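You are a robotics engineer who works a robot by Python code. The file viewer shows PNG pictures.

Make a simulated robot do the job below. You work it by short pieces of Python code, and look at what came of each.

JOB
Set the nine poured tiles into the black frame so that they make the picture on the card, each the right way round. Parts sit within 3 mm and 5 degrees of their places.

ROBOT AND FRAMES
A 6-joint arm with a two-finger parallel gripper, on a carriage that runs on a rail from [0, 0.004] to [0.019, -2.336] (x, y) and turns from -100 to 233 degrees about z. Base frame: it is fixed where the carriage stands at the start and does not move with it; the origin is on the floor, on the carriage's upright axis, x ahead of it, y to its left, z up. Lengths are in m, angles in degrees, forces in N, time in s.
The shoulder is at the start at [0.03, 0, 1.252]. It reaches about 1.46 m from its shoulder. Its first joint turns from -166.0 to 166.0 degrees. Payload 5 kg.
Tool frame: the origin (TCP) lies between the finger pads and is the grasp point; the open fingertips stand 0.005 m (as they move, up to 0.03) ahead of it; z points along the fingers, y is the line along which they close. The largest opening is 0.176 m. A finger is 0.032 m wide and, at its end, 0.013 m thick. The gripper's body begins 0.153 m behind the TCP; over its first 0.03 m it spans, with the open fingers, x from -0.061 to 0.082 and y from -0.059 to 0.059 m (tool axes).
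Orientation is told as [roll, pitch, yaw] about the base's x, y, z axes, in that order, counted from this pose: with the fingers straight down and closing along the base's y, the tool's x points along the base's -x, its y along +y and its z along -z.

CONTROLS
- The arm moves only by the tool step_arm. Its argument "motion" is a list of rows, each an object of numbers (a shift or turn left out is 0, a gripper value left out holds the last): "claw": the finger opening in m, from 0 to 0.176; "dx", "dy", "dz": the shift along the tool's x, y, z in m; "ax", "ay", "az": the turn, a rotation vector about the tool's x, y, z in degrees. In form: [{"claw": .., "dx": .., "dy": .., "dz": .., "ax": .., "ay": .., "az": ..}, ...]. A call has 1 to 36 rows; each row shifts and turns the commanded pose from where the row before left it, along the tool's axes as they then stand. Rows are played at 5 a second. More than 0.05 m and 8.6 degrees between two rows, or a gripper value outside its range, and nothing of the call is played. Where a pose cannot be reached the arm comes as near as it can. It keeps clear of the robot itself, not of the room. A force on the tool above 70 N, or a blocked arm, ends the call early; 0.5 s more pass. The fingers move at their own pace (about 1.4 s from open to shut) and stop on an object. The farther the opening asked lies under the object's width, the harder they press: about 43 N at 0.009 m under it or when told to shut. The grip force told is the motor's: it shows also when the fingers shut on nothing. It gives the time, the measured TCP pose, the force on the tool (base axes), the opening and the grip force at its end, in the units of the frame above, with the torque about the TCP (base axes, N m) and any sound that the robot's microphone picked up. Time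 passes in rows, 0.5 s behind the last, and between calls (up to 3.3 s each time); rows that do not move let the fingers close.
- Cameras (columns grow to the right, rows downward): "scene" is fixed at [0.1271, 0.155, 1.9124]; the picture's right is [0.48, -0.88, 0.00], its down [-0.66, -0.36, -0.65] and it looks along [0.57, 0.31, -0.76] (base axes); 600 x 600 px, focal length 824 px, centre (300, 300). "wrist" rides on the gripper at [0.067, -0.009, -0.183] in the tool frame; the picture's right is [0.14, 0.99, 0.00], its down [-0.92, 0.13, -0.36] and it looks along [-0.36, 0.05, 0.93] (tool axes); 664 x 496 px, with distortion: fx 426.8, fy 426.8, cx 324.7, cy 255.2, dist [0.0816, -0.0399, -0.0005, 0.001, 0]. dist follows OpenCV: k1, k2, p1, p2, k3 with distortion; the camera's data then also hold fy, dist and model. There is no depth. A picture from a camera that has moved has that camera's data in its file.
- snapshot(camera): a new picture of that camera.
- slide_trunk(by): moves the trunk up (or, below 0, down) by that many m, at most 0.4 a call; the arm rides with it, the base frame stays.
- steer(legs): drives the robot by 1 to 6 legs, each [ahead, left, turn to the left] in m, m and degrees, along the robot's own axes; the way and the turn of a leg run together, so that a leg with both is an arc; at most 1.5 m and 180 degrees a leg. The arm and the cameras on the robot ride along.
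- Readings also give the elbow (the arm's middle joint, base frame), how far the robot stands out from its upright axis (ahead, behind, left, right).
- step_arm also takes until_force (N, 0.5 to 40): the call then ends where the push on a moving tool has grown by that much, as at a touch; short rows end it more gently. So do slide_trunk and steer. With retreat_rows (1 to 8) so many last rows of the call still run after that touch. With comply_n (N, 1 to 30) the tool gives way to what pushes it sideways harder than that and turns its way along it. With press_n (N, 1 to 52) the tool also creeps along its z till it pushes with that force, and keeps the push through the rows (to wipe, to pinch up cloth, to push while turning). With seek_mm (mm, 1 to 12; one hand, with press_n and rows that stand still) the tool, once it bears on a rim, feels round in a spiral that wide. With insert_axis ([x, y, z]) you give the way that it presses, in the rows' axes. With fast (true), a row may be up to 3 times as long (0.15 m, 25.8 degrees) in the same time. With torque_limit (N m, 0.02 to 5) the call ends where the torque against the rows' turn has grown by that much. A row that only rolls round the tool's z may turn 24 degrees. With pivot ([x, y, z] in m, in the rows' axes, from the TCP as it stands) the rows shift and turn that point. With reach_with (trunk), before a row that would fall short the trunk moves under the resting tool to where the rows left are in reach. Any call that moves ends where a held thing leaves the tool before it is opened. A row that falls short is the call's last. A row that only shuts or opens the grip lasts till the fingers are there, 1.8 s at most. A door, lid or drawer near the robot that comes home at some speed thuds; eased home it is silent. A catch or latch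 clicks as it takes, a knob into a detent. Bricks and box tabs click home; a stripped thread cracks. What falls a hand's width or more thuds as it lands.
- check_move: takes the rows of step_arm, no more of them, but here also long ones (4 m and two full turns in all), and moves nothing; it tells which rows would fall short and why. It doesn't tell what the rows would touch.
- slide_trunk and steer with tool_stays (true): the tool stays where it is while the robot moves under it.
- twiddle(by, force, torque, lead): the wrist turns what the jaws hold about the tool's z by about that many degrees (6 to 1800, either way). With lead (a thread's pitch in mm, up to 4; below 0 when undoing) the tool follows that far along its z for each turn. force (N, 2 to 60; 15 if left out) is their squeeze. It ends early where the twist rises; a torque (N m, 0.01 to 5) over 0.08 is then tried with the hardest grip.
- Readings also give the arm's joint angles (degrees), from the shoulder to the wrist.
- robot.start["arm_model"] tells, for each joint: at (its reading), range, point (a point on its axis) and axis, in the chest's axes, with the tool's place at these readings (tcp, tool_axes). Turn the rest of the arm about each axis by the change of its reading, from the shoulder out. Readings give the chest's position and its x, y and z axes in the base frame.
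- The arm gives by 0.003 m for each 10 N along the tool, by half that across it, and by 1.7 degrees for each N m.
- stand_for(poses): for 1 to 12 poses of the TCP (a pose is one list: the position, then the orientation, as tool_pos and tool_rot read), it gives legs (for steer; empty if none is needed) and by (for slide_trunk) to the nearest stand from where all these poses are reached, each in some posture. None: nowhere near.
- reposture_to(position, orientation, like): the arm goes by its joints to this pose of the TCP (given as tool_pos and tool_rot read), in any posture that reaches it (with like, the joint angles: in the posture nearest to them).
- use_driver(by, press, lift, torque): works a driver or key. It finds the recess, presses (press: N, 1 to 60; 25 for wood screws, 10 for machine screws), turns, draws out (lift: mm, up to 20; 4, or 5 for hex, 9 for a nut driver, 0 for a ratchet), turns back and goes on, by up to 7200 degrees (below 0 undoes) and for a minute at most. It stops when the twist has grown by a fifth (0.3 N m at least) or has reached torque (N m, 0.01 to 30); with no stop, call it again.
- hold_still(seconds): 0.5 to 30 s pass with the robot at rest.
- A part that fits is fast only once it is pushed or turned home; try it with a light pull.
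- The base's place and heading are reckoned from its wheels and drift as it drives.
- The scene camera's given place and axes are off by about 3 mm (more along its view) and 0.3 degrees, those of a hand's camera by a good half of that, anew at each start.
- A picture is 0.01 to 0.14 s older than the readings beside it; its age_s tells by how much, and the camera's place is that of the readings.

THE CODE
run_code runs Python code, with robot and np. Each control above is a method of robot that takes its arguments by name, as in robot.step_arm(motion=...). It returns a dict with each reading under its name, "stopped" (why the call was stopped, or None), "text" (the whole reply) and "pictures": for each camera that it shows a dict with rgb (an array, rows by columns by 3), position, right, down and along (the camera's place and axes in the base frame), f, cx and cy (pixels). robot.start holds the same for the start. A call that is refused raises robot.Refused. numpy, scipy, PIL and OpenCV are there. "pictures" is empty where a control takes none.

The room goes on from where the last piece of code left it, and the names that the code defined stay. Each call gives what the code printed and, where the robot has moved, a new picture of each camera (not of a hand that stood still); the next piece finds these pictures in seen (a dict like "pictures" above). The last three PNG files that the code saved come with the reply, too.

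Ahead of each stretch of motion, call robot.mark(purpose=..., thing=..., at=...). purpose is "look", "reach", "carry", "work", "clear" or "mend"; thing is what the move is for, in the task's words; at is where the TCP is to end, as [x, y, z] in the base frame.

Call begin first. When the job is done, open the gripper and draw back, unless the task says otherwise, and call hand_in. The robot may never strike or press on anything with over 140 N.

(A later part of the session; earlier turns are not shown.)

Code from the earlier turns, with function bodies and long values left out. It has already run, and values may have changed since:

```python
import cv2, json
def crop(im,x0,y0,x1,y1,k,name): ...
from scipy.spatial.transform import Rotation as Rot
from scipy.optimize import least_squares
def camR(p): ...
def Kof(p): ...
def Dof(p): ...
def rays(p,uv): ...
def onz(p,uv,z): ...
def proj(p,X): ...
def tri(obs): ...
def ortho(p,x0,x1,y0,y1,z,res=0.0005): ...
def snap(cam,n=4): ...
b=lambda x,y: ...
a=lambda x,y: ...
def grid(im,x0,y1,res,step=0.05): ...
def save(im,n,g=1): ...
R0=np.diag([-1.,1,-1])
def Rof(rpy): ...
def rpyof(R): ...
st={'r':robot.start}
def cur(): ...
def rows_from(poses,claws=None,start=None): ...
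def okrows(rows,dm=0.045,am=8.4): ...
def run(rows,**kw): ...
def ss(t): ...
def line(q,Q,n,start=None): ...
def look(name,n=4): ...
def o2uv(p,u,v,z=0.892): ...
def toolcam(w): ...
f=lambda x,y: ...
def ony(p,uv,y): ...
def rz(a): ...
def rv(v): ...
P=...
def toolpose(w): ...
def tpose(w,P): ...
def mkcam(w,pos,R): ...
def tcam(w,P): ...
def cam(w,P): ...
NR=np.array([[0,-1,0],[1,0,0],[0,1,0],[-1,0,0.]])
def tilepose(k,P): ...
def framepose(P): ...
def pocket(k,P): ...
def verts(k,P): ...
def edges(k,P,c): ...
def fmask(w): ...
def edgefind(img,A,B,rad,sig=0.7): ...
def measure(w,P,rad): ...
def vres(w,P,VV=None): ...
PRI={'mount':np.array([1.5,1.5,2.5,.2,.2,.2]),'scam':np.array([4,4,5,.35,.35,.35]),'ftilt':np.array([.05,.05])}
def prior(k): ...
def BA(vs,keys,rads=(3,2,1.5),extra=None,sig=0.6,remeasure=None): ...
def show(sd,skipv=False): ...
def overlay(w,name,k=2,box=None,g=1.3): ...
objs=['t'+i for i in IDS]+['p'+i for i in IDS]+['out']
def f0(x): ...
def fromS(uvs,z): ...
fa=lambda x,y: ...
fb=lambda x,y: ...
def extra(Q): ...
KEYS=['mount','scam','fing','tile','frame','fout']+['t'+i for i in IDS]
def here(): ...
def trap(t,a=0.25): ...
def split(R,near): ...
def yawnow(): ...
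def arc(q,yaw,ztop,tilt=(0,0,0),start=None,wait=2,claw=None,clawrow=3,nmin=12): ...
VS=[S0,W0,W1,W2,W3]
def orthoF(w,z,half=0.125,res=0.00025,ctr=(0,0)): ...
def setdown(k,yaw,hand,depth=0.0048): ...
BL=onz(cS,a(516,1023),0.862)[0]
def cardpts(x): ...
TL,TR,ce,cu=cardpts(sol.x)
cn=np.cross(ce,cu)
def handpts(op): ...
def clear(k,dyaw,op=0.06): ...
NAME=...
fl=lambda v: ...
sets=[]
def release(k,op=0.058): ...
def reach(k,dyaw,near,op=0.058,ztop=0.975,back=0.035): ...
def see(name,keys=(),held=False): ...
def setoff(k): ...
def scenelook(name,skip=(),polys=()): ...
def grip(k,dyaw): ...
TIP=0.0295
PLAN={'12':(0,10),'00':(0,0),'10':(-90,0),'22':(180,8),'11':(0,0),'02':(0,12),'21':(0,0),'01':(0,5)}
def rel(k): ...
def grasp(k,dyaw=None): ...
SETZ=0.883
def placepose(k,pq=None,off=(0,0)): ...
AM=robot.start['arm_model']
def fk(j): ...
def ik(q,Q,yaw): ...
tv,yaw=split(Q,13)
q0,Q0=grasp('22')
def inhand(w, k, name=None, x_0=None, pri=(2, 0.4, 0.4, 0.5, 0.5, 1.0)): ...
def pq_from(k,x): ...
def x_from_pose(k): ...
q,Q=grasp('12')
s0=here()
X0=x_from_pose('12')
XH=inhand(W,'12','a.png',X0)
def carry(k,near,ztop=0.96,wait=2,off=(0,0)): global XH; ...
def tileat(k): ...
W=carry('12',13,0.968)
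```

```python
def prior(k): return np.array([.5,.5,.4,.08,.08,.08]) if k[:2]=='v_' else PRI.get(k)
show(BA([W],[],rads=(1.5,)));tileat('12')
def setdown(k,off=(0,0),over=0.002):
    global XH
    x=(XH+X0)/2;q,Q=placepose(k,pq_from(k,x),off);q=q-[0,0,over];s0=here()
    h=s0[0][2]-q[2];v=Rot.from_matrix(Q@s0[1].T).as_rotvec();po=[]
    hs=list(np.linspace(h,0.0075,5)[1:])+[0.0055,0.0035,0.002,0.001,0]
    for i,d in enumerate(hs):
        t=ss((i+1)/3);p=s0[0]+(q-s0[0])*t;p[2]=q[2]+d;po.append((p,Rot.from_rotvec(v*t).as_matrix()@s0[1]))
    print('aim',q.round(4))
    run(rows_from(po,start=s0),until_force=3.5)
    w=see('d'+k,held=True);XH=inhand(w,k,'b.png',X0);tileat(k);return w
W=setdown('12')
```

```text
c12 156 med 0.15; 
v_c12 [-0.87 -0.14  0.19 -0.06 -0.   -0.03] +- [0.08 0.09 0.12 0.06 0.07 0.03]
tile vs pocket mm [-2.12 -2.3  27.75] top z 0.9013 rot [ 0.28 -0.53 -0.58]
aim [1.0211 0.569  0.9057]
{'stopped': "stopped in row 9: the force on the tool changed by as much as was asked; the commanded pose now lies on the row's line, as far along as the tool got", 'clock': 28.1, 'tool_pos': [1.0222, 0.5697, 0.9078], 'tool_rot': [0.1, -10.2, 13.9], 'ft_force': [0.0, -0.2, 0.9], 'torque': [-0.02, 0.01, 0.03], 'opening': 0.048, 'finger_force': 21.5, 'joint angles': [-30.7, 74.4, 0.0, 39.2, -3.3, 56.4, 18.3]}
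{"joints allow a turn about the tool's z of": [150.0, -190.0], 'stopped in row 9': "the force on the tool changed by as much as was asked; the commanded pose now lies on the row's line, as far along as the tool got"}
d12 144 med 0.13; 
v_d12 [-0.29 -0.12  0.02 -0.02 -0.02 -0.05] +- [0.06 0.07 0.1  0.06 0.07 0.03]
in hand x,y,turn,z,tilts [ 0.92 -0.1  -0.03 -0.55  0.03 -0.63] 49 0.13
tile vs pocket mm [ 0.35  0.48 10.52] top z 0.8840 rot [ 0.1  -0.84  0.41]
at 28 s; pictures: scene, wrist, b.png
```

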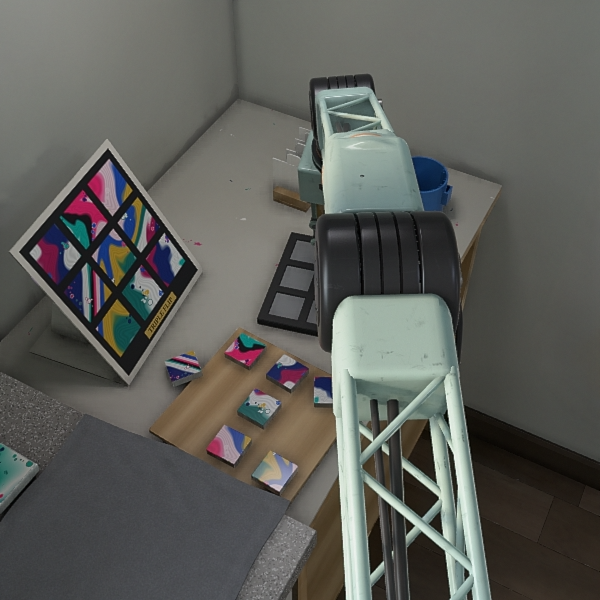

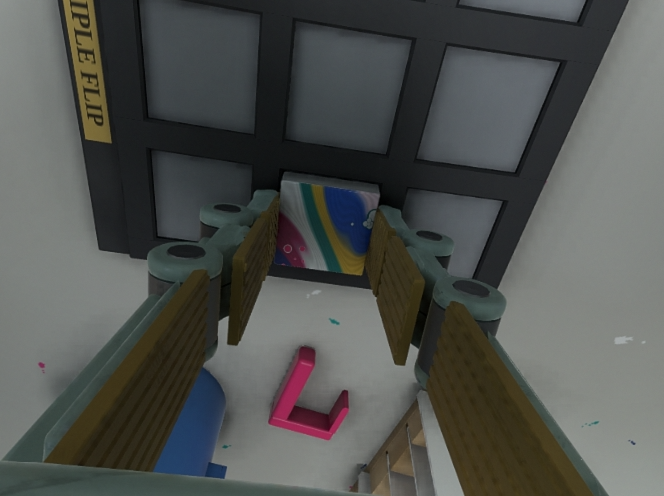

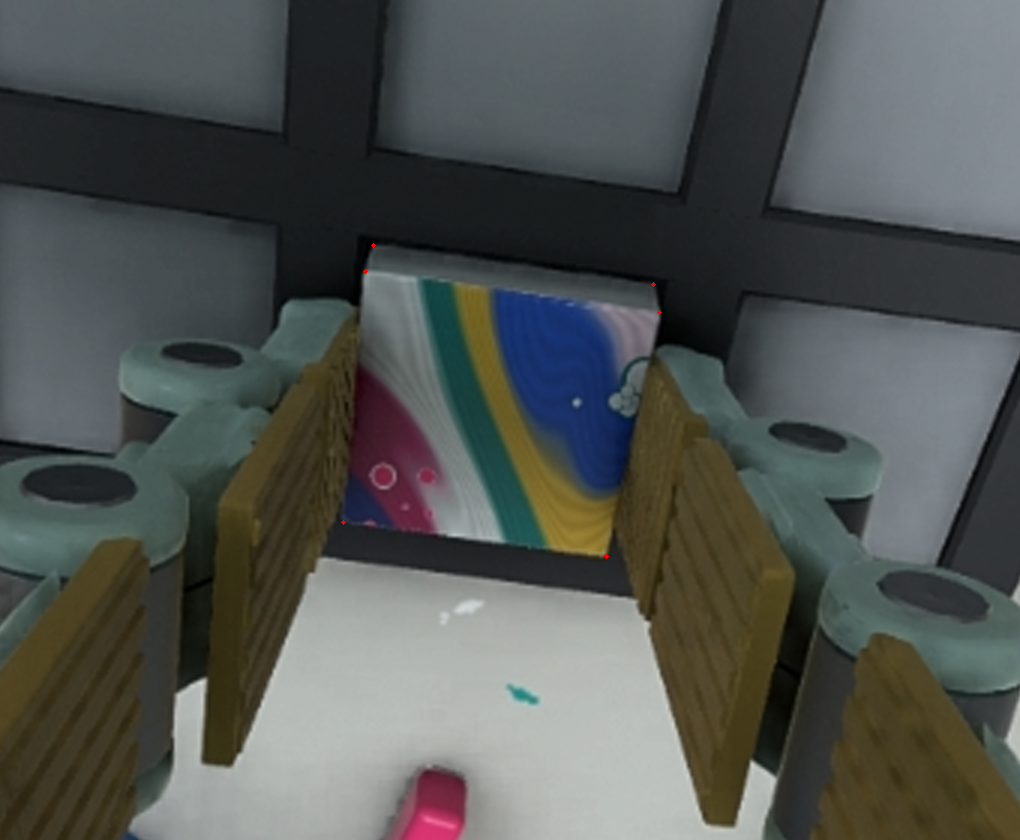

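```python
def reach(k,near,op=0.058,ztop=0.965,back=0.033):
    q,Q=grasp(k);tv,yaw=split(Q,near)
    rows=arc(q-Q[:,2]*back,yaw,ztop,tv,wait=0,claw=op if abs(op-st['r']['opening'])>0.003 else None,clawrow=0,nmin=10)
    t=robot.check_move(motion=rows)['text'];print(len(rows),t);assert t.startswith('every row')
    robot.mark(purpose='reach',thing=NAME[k],at=fl(q))
    run(rows);old=P['t'+k].copy();w=see('h'+k);VS.append(w)
    r=vres(w,P);i0=0
    for o,ob in w['obs'].items():
        if o[0]=='t':print(o,len(ob),np.median(abs(r[i0:i0+len(ob)])).round(2),end='; ')
        i0+=len(ob)
    overlay(w,'b.png',2);return w
release('12')
W=see('r12',['s12']);setoff('12');VS.append(W);overlay(W,'a.png',2)
W=reach('00',83)
```

```text
{'stopped': None, 'clock': 29.7, 'tool_pos': [1.0222, 0.569, 0.9368], 'tool_rot': [0.1, -10.2, 13.9], 'ft_force': [0.6, -0.1, 0.2], 'torque': [0.0, -0.02, -0.01], 'opening': 0.0581, 'finger_force': 0.1, 'joint angles': [-30.7, 72.8, 0.0, 39.2, -3.3, 58.0, 18.2]}
{"joints allow a turn about the tool's z of": [150.0, -190.0]}
r12 183 med 0.15; 
s12 [1024.77  569.88   13.67] +- [0.11 0.12 0.37]
v_r12 [-0.62  0.43  0.81 -0.02 -0.   -0.04] +- [0.09 0.1  0.12 0.06 0.07 0.03]
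set 12 off (right, up) mm [-0.19  0.09] deg 0.2 z [884.84]
12 every row is in reach
{'stopped': None, 'clock': 32.6, 'tool_pos': [0.7664, 0.5352, 0.9371], 'tool_rot': [-0.1, -0.1, 82.7], 'ft_force': [-0.5, 0.4, 0.7], 'torque': [-0.04, 0.02, 0.02], 'opening': 0.0581, 'finger_force': 0.0, 'joint angles': [-36.0, 55.2, 0.0, 82.3, 0.0, 42.4, -46.7]}
{"joints allow a turn about the tool's z of": [220.0, -120.0]}
h00 266 med 0.19; 
v_h00 [-0.86  0.23  0.3  -0.03 -0.02  0.02] +- [0.07 0.07 0.07 0.05 0.03 0.02]
t00 39 0.15; t01 40 0.26; t02 39 0.21; t10 12 0.17; t11 21 0.52; t21 25 0.2; t22 31 0.28;
at 33 s; pictures: scene, wrist, a.png, b.png
```

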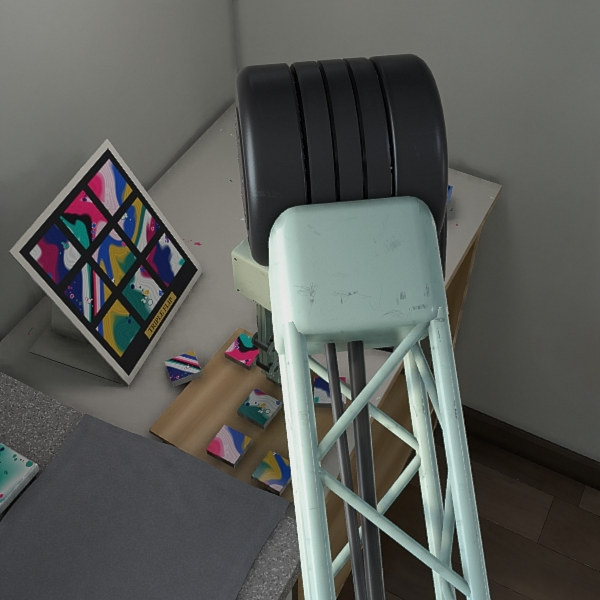

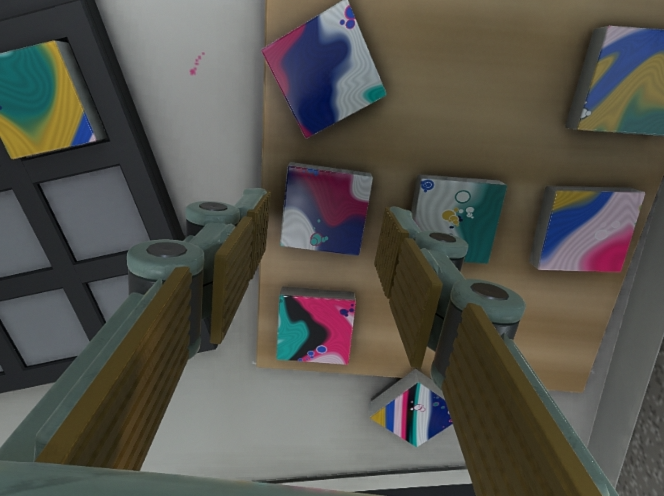

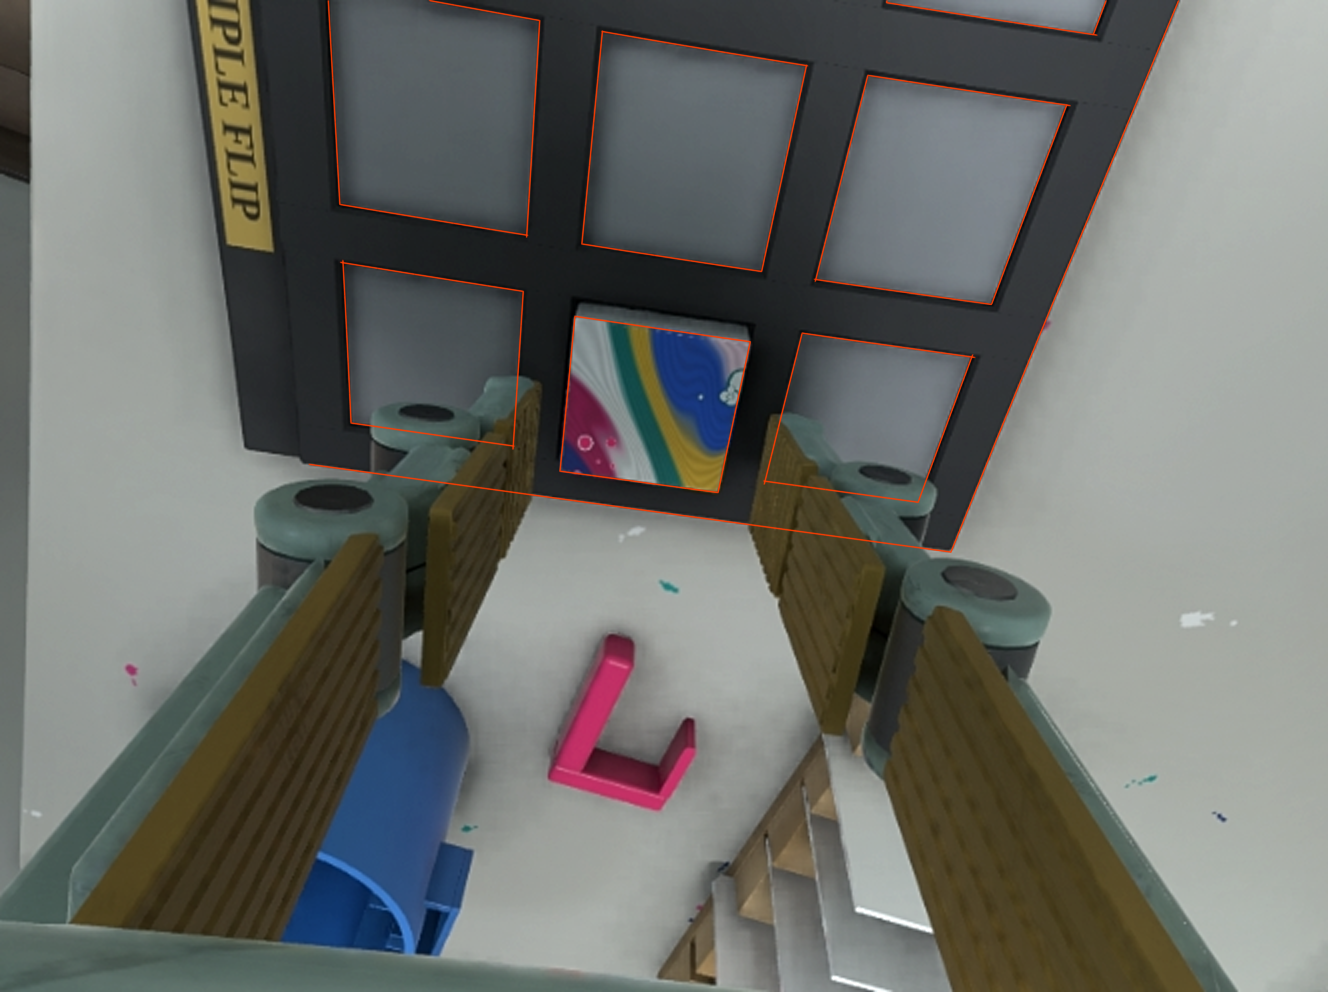

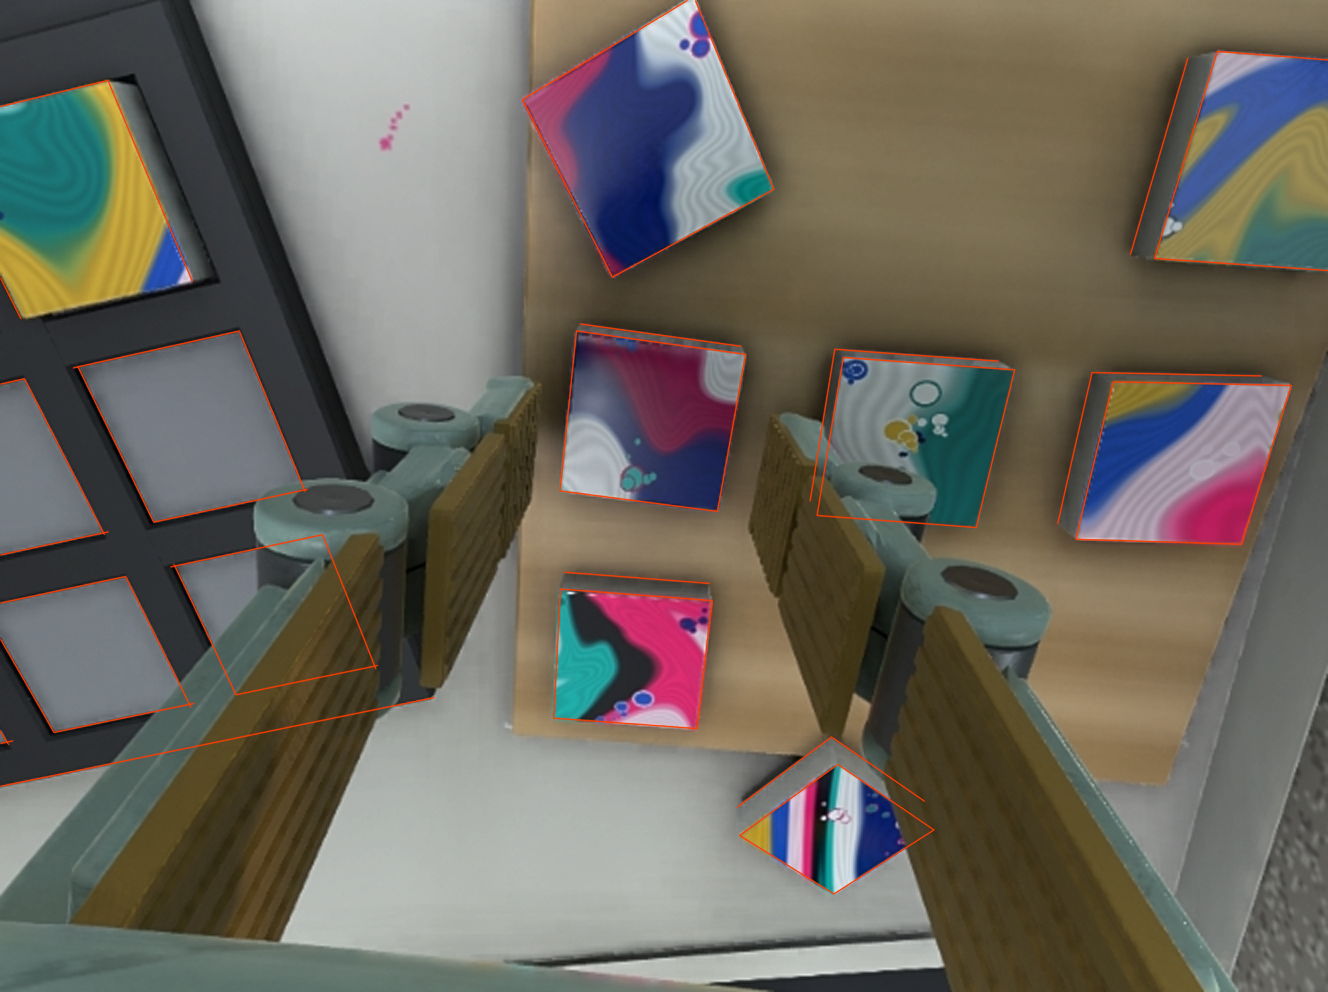

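```python
import time;t_=time.time()
sd=BA(VS,KEYS+sets+['setz'],rads=(1.5,),extra=extra,remeasure=VS[-3:]);show(sd,True);print(time.time()-t_)
def grip(k):
    global X0,XH
    q,Q=grasp(k);s0=here()
    r=run(rows_from(line(q,Q,5,s0),start=s0)+[{'claw':0.042}])
    assert r['stopped'] is None and 0.045<r['opening']<0.050 and r['finger_force']>12
    objs.remove('t'+k);w=see('g'+k,held=True);X0=x_from_pose(k);XH=inhand(w,k,'a.png',X0)
    assert abs(XH[:2]).max()<3 and abs(XH[3])<2
    return w
W=grip('00');W=carry('00',13)
```

```text
S0 611 med 0.11; start 413 med 0.09; h1 374 med 0.11; h2 188 med 0.16; g20 119 med 0.13; c20 221 med 0.07; r20 252 med 0.08; h12 153 med 0.17; S2 486 med 0.11; c12 156 med 0.08; r12 183 med 0.09; h00 266 med 0.12; 
mount [ 0.46  0.77  0.53  0.18  0.07 -0.  ] +- [0.22 0.21 0.76 0.04 0.04 0.05]
scam [ 2.07  3.84 -0.51  0.04  0.2   0.03] +- [1.   1.48 1.71 0.07 0.06 0.05]
fing [15.66  4.16 28.37] +- [0.18 0.71 1.17]
tile [ 47.61  12.2  880.64] +- [0.05 0.09 0.81]
frame [963.28 554.89 873.35  13.45  63.94  49.31   2.13] +- [0.27 0.24 0.82 0.05 0.06 0.06 0.1 ]
fout [103.92 103.83 100.27] +- [ 0.12  0.12 29.95]
t00 [766.57 533.77  82.81] +- [0.22 0.21 0.19]
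t01 [772.04 612.38 175.84] +- [0.25 0.24 0.27]
t02 [614.98 544.61  -1.11] +- [0.25 0.26 0.15]
t10 [699.87 682.5   50.24 876.87  -9.78   0.57] +- [0.28 0.28 0.26 0.82 0.38 0.38]
t11 [609.35 465.78 175.94] +- [0.25 0.26 0.16]
t12 [609.87 682.6  -26.1  877.08 -11.39   1.32] +- [0.3  0.32 0.28 0.84 0.42 0.47]
t20 [675.09 461.2   92.27] +- [0.24 0.24 0.3 ]
t21 [690.85 539.1   -4.  ] +- [0.23 0.24 0.24]
t22 [767.24 460.64 207.7 ] +- [0.22 0.21 0.17]
s20 [915.86 477.83  13.16] +- [0.26 0.23 0.28]
s12 [1025.39  569.87   13.65] +- [0.34 0.3  0.37]
setz [884.46] +- [0.85]
3.3495187759399414
{'stopped': None, 'clock': 34.5, 'tool_pos': [0.7656, 0.5327, 0.901], 'tool_rot': [0.0, 0.0, 82.6], 'ft_force': [-0.6, 0.4, -0.2], 'torque': [0.02, -0.04, 0.0], 'opening': 0.0485, 'finger_force': 21.1, 'joint angles': [-35.9, 57.4, 0.0, 82.3, 0.2, 40.4, -46.8]}
{"joints allow a turn about the tool's z of": [220.0, -120.0]}
g00 175 med 0.16; 
v_g00 [-0.03 -0.06  0.78 -0.    0.04 -0.02] +- [0.07 0.05 0.07 0.05 0.04 0.02]
by pose [ 0.73 -0.1   1.  ] [-0.08 -0.04  0.25]
in hand x,y,turn,z,tilts [ 0.87  0.04  0.28  0.91 -0.18 -0.09] 51 0.2
13 every row is in reach
{'stopped': None, 'clock': 37.6, 'tool_pos': [0.8854, 0.6031, 0.9272], 'tool_rot': [-0.2, 0.3, 13.6], 'ft_force': [0.0, -0.1, 0.4], 'torque': [-0.02, 0.01, 0.01], 'opening': 0.0483, 'finger_force': 20.7, 'joint angles': [-35.2, 67.9, 0.0, 52.0, 0.1, 60.4, 21.5]}
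{"joints allow a turn about the tool's z of": [150.0, -190.0]}
c00 156 med 0.11; 
v_c00 [ 0.82 -0.35 -0.52  0.03  0.01 -0.04] +- [0.08 0.1  0.12 0.06 0.05 0.03]
in hand x,y,turn,z,tilts [ 0.92 -0.11  0.09  1.11  0.   -0.4 ] 42 0.14
tile vs pocket mm [-0.14  0.63 31.92] top z 0.9053 rot [-0.08 -0.02  0.24]
at 38 s; pictures: scene, wrist, a.png, b.png, c.png
```

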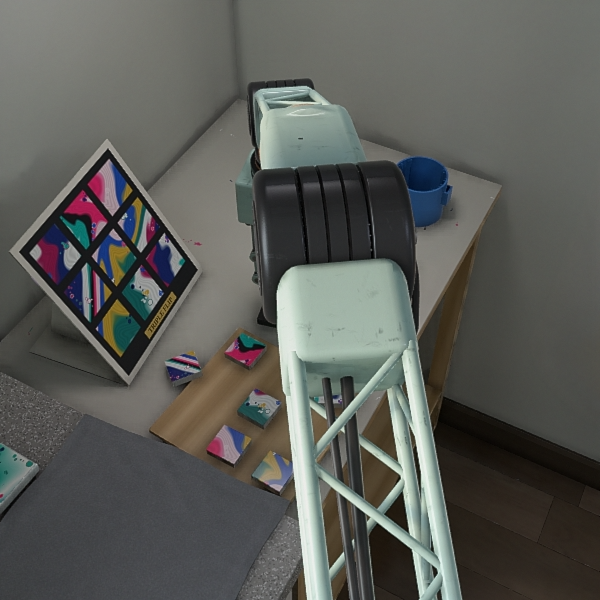

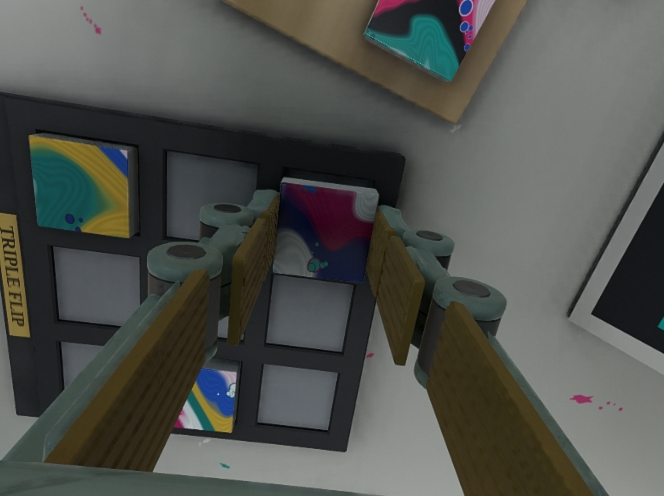

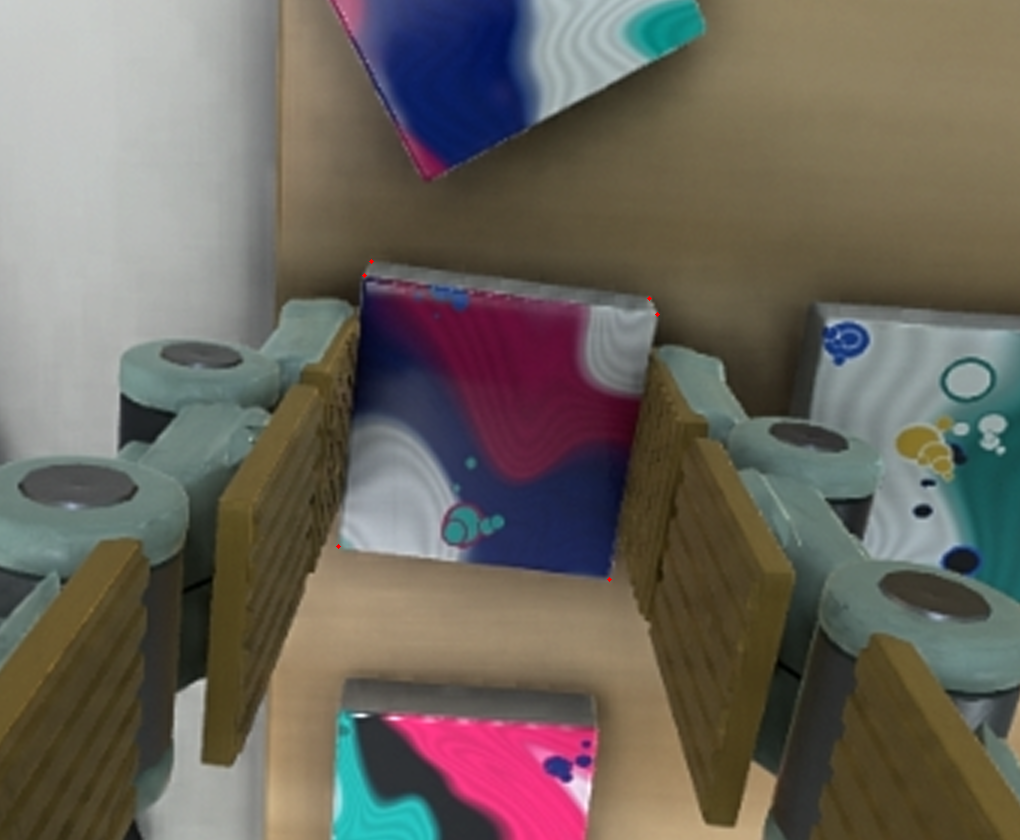

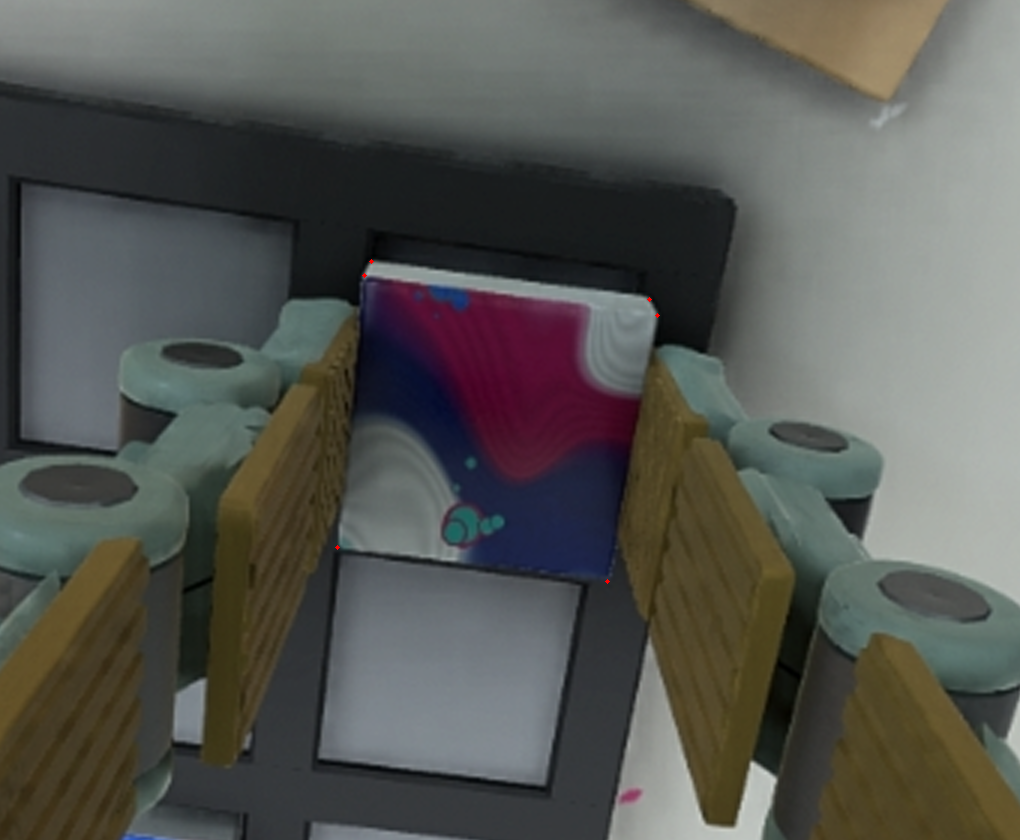

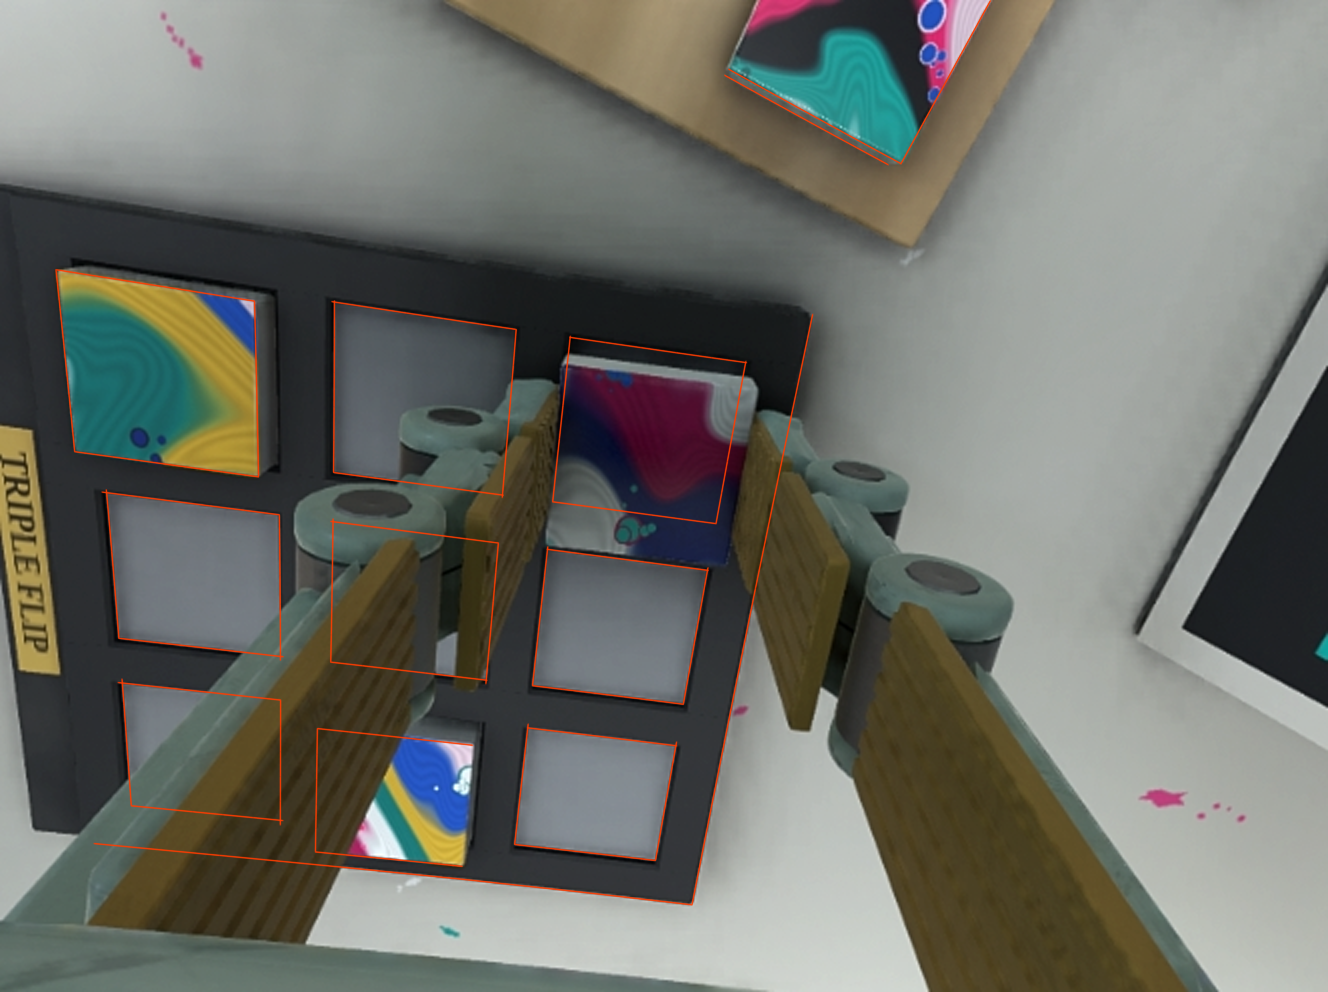

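```python
def seated(k,zmax=0.8848):
    q,Q=here();p,Qr=pq_from(k,XH);Rn=Q@Qr.T;cn=q-Rn@p;pc,pR=pocket(k,P)
    return abs((pR.T@(cn-pc))[:2]).max()<0.0015 and cn[2]<zmax
def letgo(k,op=0.058):
    release(k,op);w=see('r'+k,['s'+k]);setoff(k);VS.append(w);overlay(w,'a.png',2);return w
W=setdown('00')
if seated('00'):
    letgo('00');W=reach('10',-39)
```

```text
aim [0.8855 0.6021 0.9027]
{'stopped': "stopped in row 8: the force on the tool changed by as much as was asked; the commanded pose now lies on the row's line, as far along as the tool got", 'clock': 39.6, 'tool_pos': [0.8866, 0.6024, 0.9049], 'tool_rot': [0.1, -0.1, 13.2], 'ft_force': [0.4, 0.0, -0.5], 'torque': [-0.04, 0.0, -0.02], 'opening': 0.0483, 'finger_force': 21.0, 'joint angles': [-35.1, 68.8, 0.0, 52.7, 0.0, 58.4, 21.9]}
{"joints allow a turn about the tool's z of": [150.0, -190.0], 'stopped in row 8': "the force on the tool changed by as much as was asked; the commanded pose now lies on the row's line, as far along as the tool got"}
d00 158 med 0.10; 
v_d00 [ 0.27 -0.59  0.21 -0.02  0.04 -0.03] +- [0.06 0.08 0.12 0.05 0.05 0.03]
in hand x,y,turn,z,tilts [ 0.93 -0.05  0.25  1.14 -0.02 -0.35] 49 0.14
tile vs pocket mm [ 0.35 -0.58 10.47] top z 0.8838 rot [ 0.01 -0.38 -0.03]
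{'stopped': None, 'clock': 41.2, 'tool_pos': [0.8868, 0.6006, 0.9348], 'tool_rot': [0.2, -0.1, 13.2], 'ft_force': [-0.4, -0.3, 0.0], 'torque': [-0.01, 0.0, 0.0], 'opening': 0.0582, 'finger_force': 0.0, 'joint angles': [-35.1, 67.1, 0.0, 52.9, 0.0, 60.0, 21.9]}
{"joints allow a turn about the tool's z of": [150.0, -190.0]}
r00 199 med 0.11; 
s00 [886.35 601.61  13.92] +- [0.12 0.13 0.36]
v_r00 [-0.33  0.15  0.54 -0.02 -0.03  0.03] +- [0.09 0.1  0.13 0.06 0.05 0.03]
set 00 off (right, up) mm [-0.01 -0.6 ] deg 0.47 z [884.46]
10 every row is in reach
{'stopped': None, 'clock': 43.7, 'tool_pos': [0.7009, 0.6921, 0.9315], 'tool_rot': [-8.2, -5.9, -39.1], 'ft_force': [0.6, -0.6, -0.1], 'torque': [-0.01, 0.0, 0.01], 'opening': 0.0582, 'finger_force': 0.1, 'joint angles': [-48.1, 63.7, 0.0, 62.3, -7.0, 62.1, 91.4]}
{"joints allow a turn about the tool's z of": [80.0, -260.0]}
h10 145 med 0.20; 
v_h10 [-0.34  0.19 -0.52  0.07 -0.   -0.1 ] +- [0.13 0.12 0.19 0.06 0.04 0.04]
t01 44 0.16; t02 32 0.18; t10 31 0.58; t11 12 0.29;
at 44 s; pictures: scene, wrist, a.png, b.png
```

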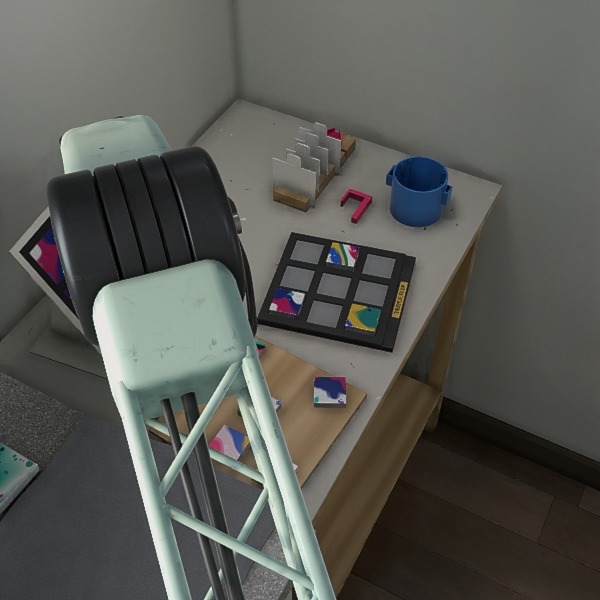

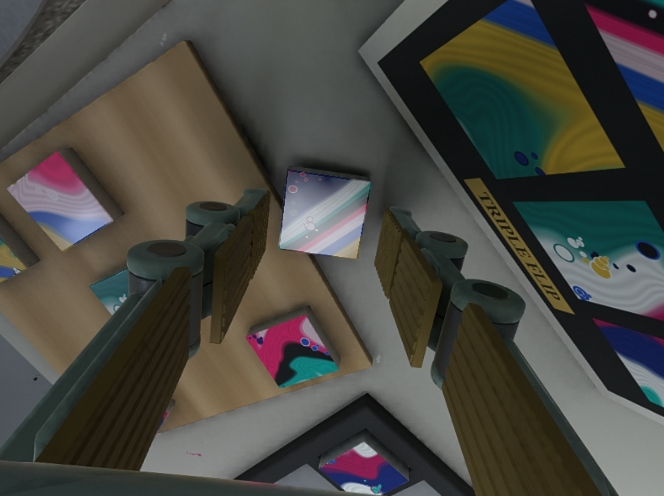

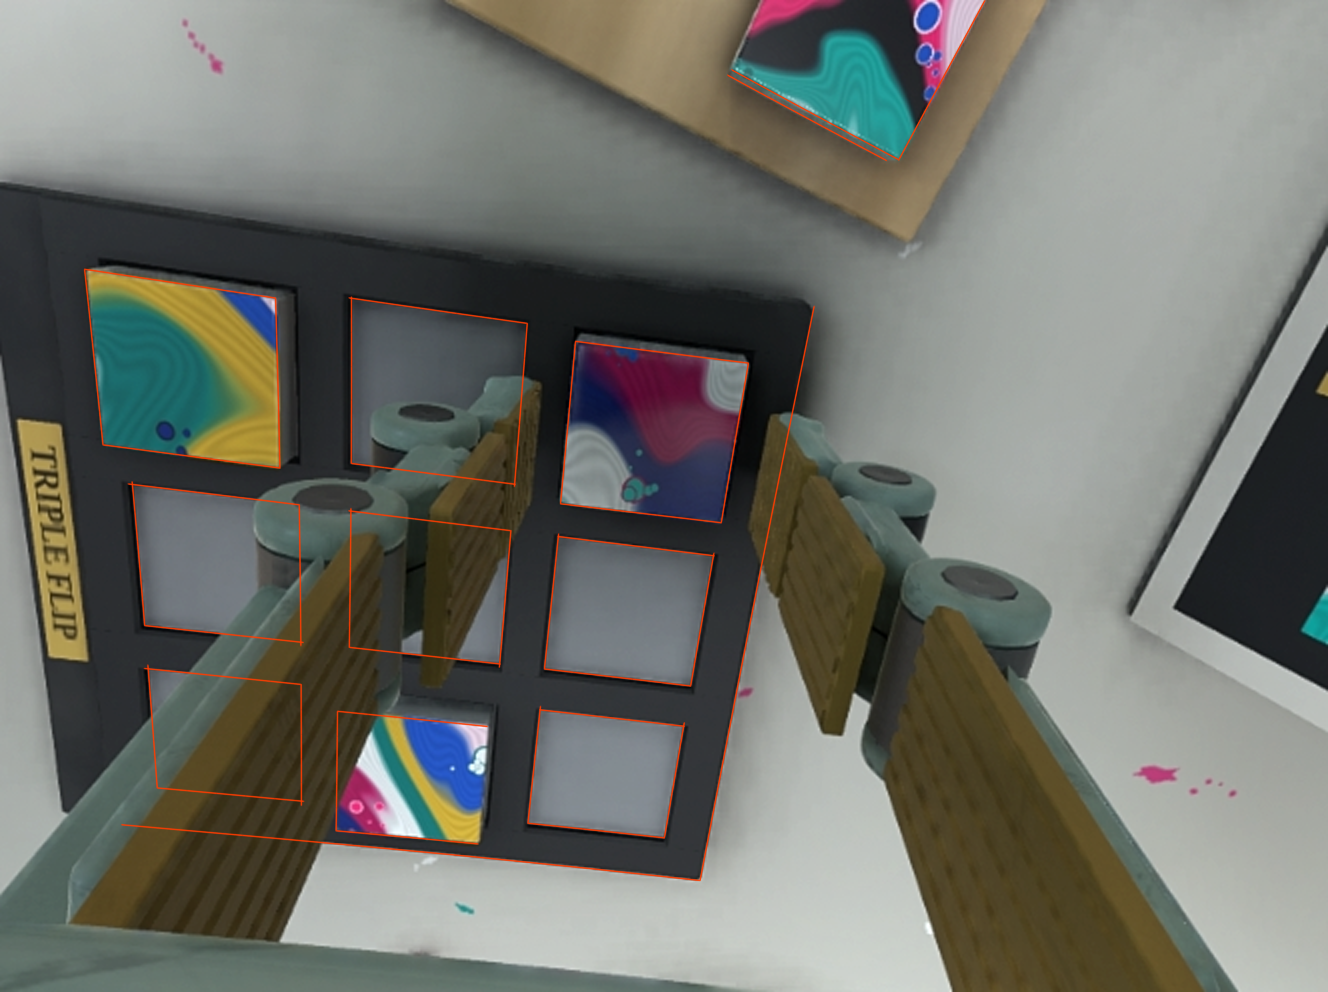

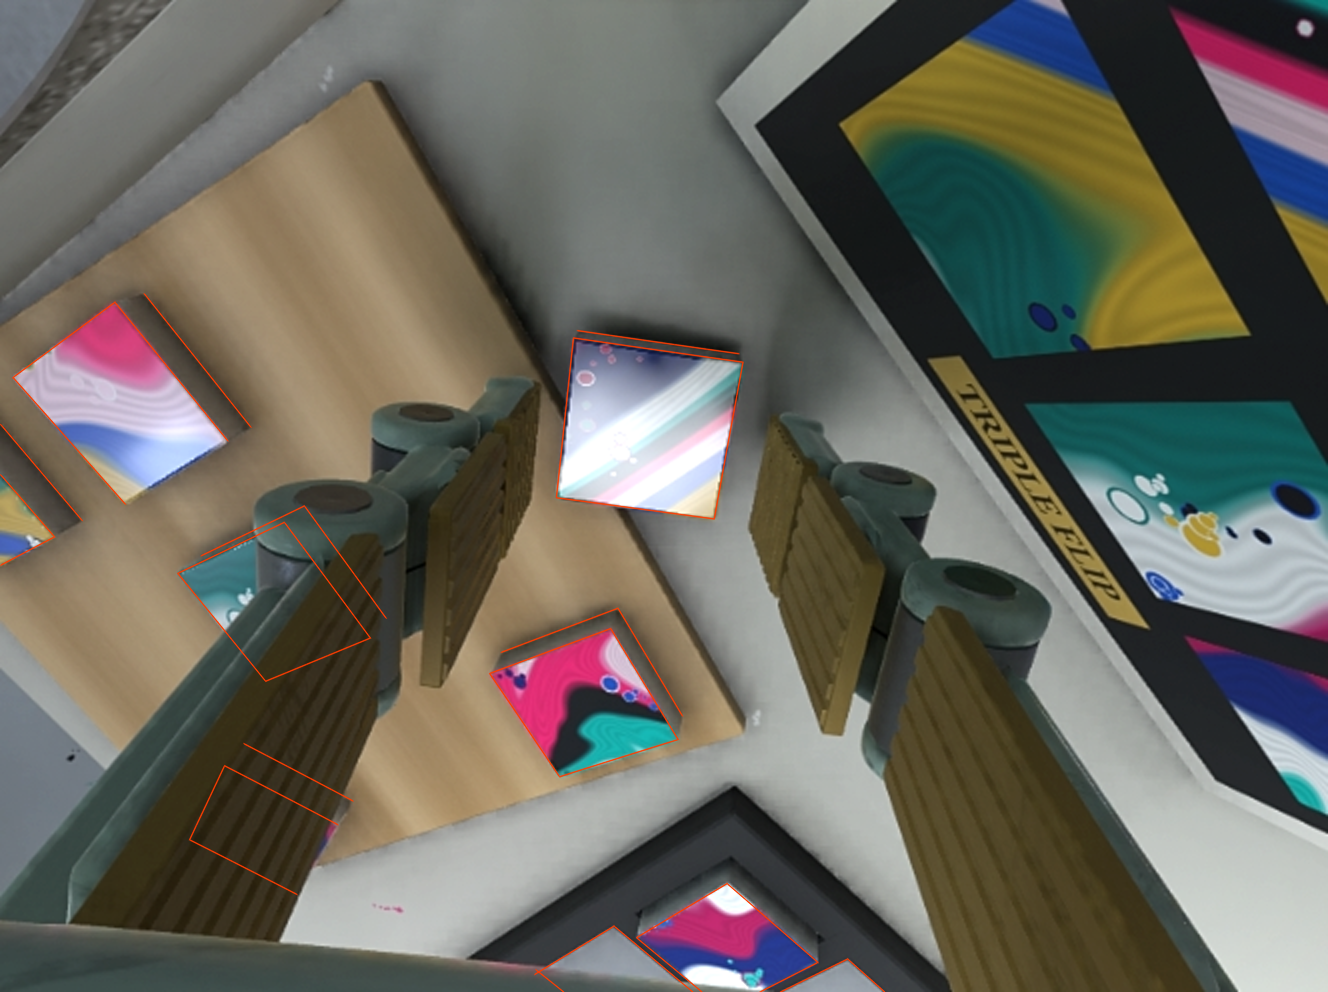

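```python
CARDL=float(np.linalg.norm(TL-BL))
def cardgap(rows,start,op=0.058):
    p,R=start;N,X=handpts(op);g=[]
    for r in rows:
        p=p+R@[r['dx'],r['dy'],r['dz']];R=R@rv([r['ax'],r['ay'],r['az']]);D=p+X@R.T-BL;u=D@ce;v=D@cu
        g.append(np.sqrt((D@cn)**2+(u-np.clip(u,0,.255))**2+(v-np.clip(v,0,CARDL))**2).min())
    return np.array(g)
q,Q=placepose('10');g=cardgap(arc(q+[0,0,.022],-76.5,0.96,start=grasp('10')),grasp('10'));print(g.round(3))
if g.min()>0.02:
    W=grip('10');W=carry('10',-77)
```

```text
[0.026 0.033 0.047 0.068 0.091 0.113 0.133 0.154 0.175 0.196 0.211 0.216]
{'stopped': None, 'clock': 45.7, 'tool_pos': [0.7004, 0.6861, 0.8983], 'tool_rot': [-7.7, -5.5, -39.1], 'ft_force': [0.3, 0.1, 0.7], 'torque': [-0.04, 0.0, 0.0], 'opening': 0.0481, 'finger_force': 20.5, 'joint angles': [-47.7, 64.8, 0.0, 64.1, -6.8, 58.7, 91.1]}
{"joints allow a turn about the tool's z of": [80.0, -260.0]}
g10 64 med 0.17; 
v_g10 [-0.01 -0.16  0.44 -0.02 -0.03 -0.05] +- [0.19 0.2  0.26 0.07 0.06 0.06]
by pose [0.57 0.57 0.35] [-0.25  0.17 -0.24]
in hand x,y,turn,z,tilts [ 0.11  0.38  0.09  0.01  1.18 -0.02] 45 0.25
12 every row is in reach
{'stopped': None, 'clock': 48.6, 'tool_pos': [0.9004, 0.5389, 0.9284], 'tool_rot': [-0.1, -0.4, -76.5], 'ft_force': [0.4, 0.5, 0.1], 'torque': [0.01, -0.05, 0.03], 'opening': 0.0481, 'finger_force': 21.0, 'joint angles': [-31.9, 65.1, 0.0, 58.6, -0.5, 56.5, 108.7]}
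{"joints allow a turn about the tool's z of": [60.0, -280.0]}
c10 262 med 0.12; 
v_c10 [ 0.41 -0.19  0.39 -0.01 -0.03 -0.03] +- [0.06 0.07 0.07 0.05 0.04 0.02]
in hand x,y,turn,z,tilts [-0.06  0.3   0.05  0.41 -0.28  0.01] 49 0.12
tile vs pocket mm [-1.6  -0.39 33.14] top z 0.9065 rot [-0.71  0.08  0.09]
at 49 s; pictures: scene, wrist, a.png, b.png, c.png
```

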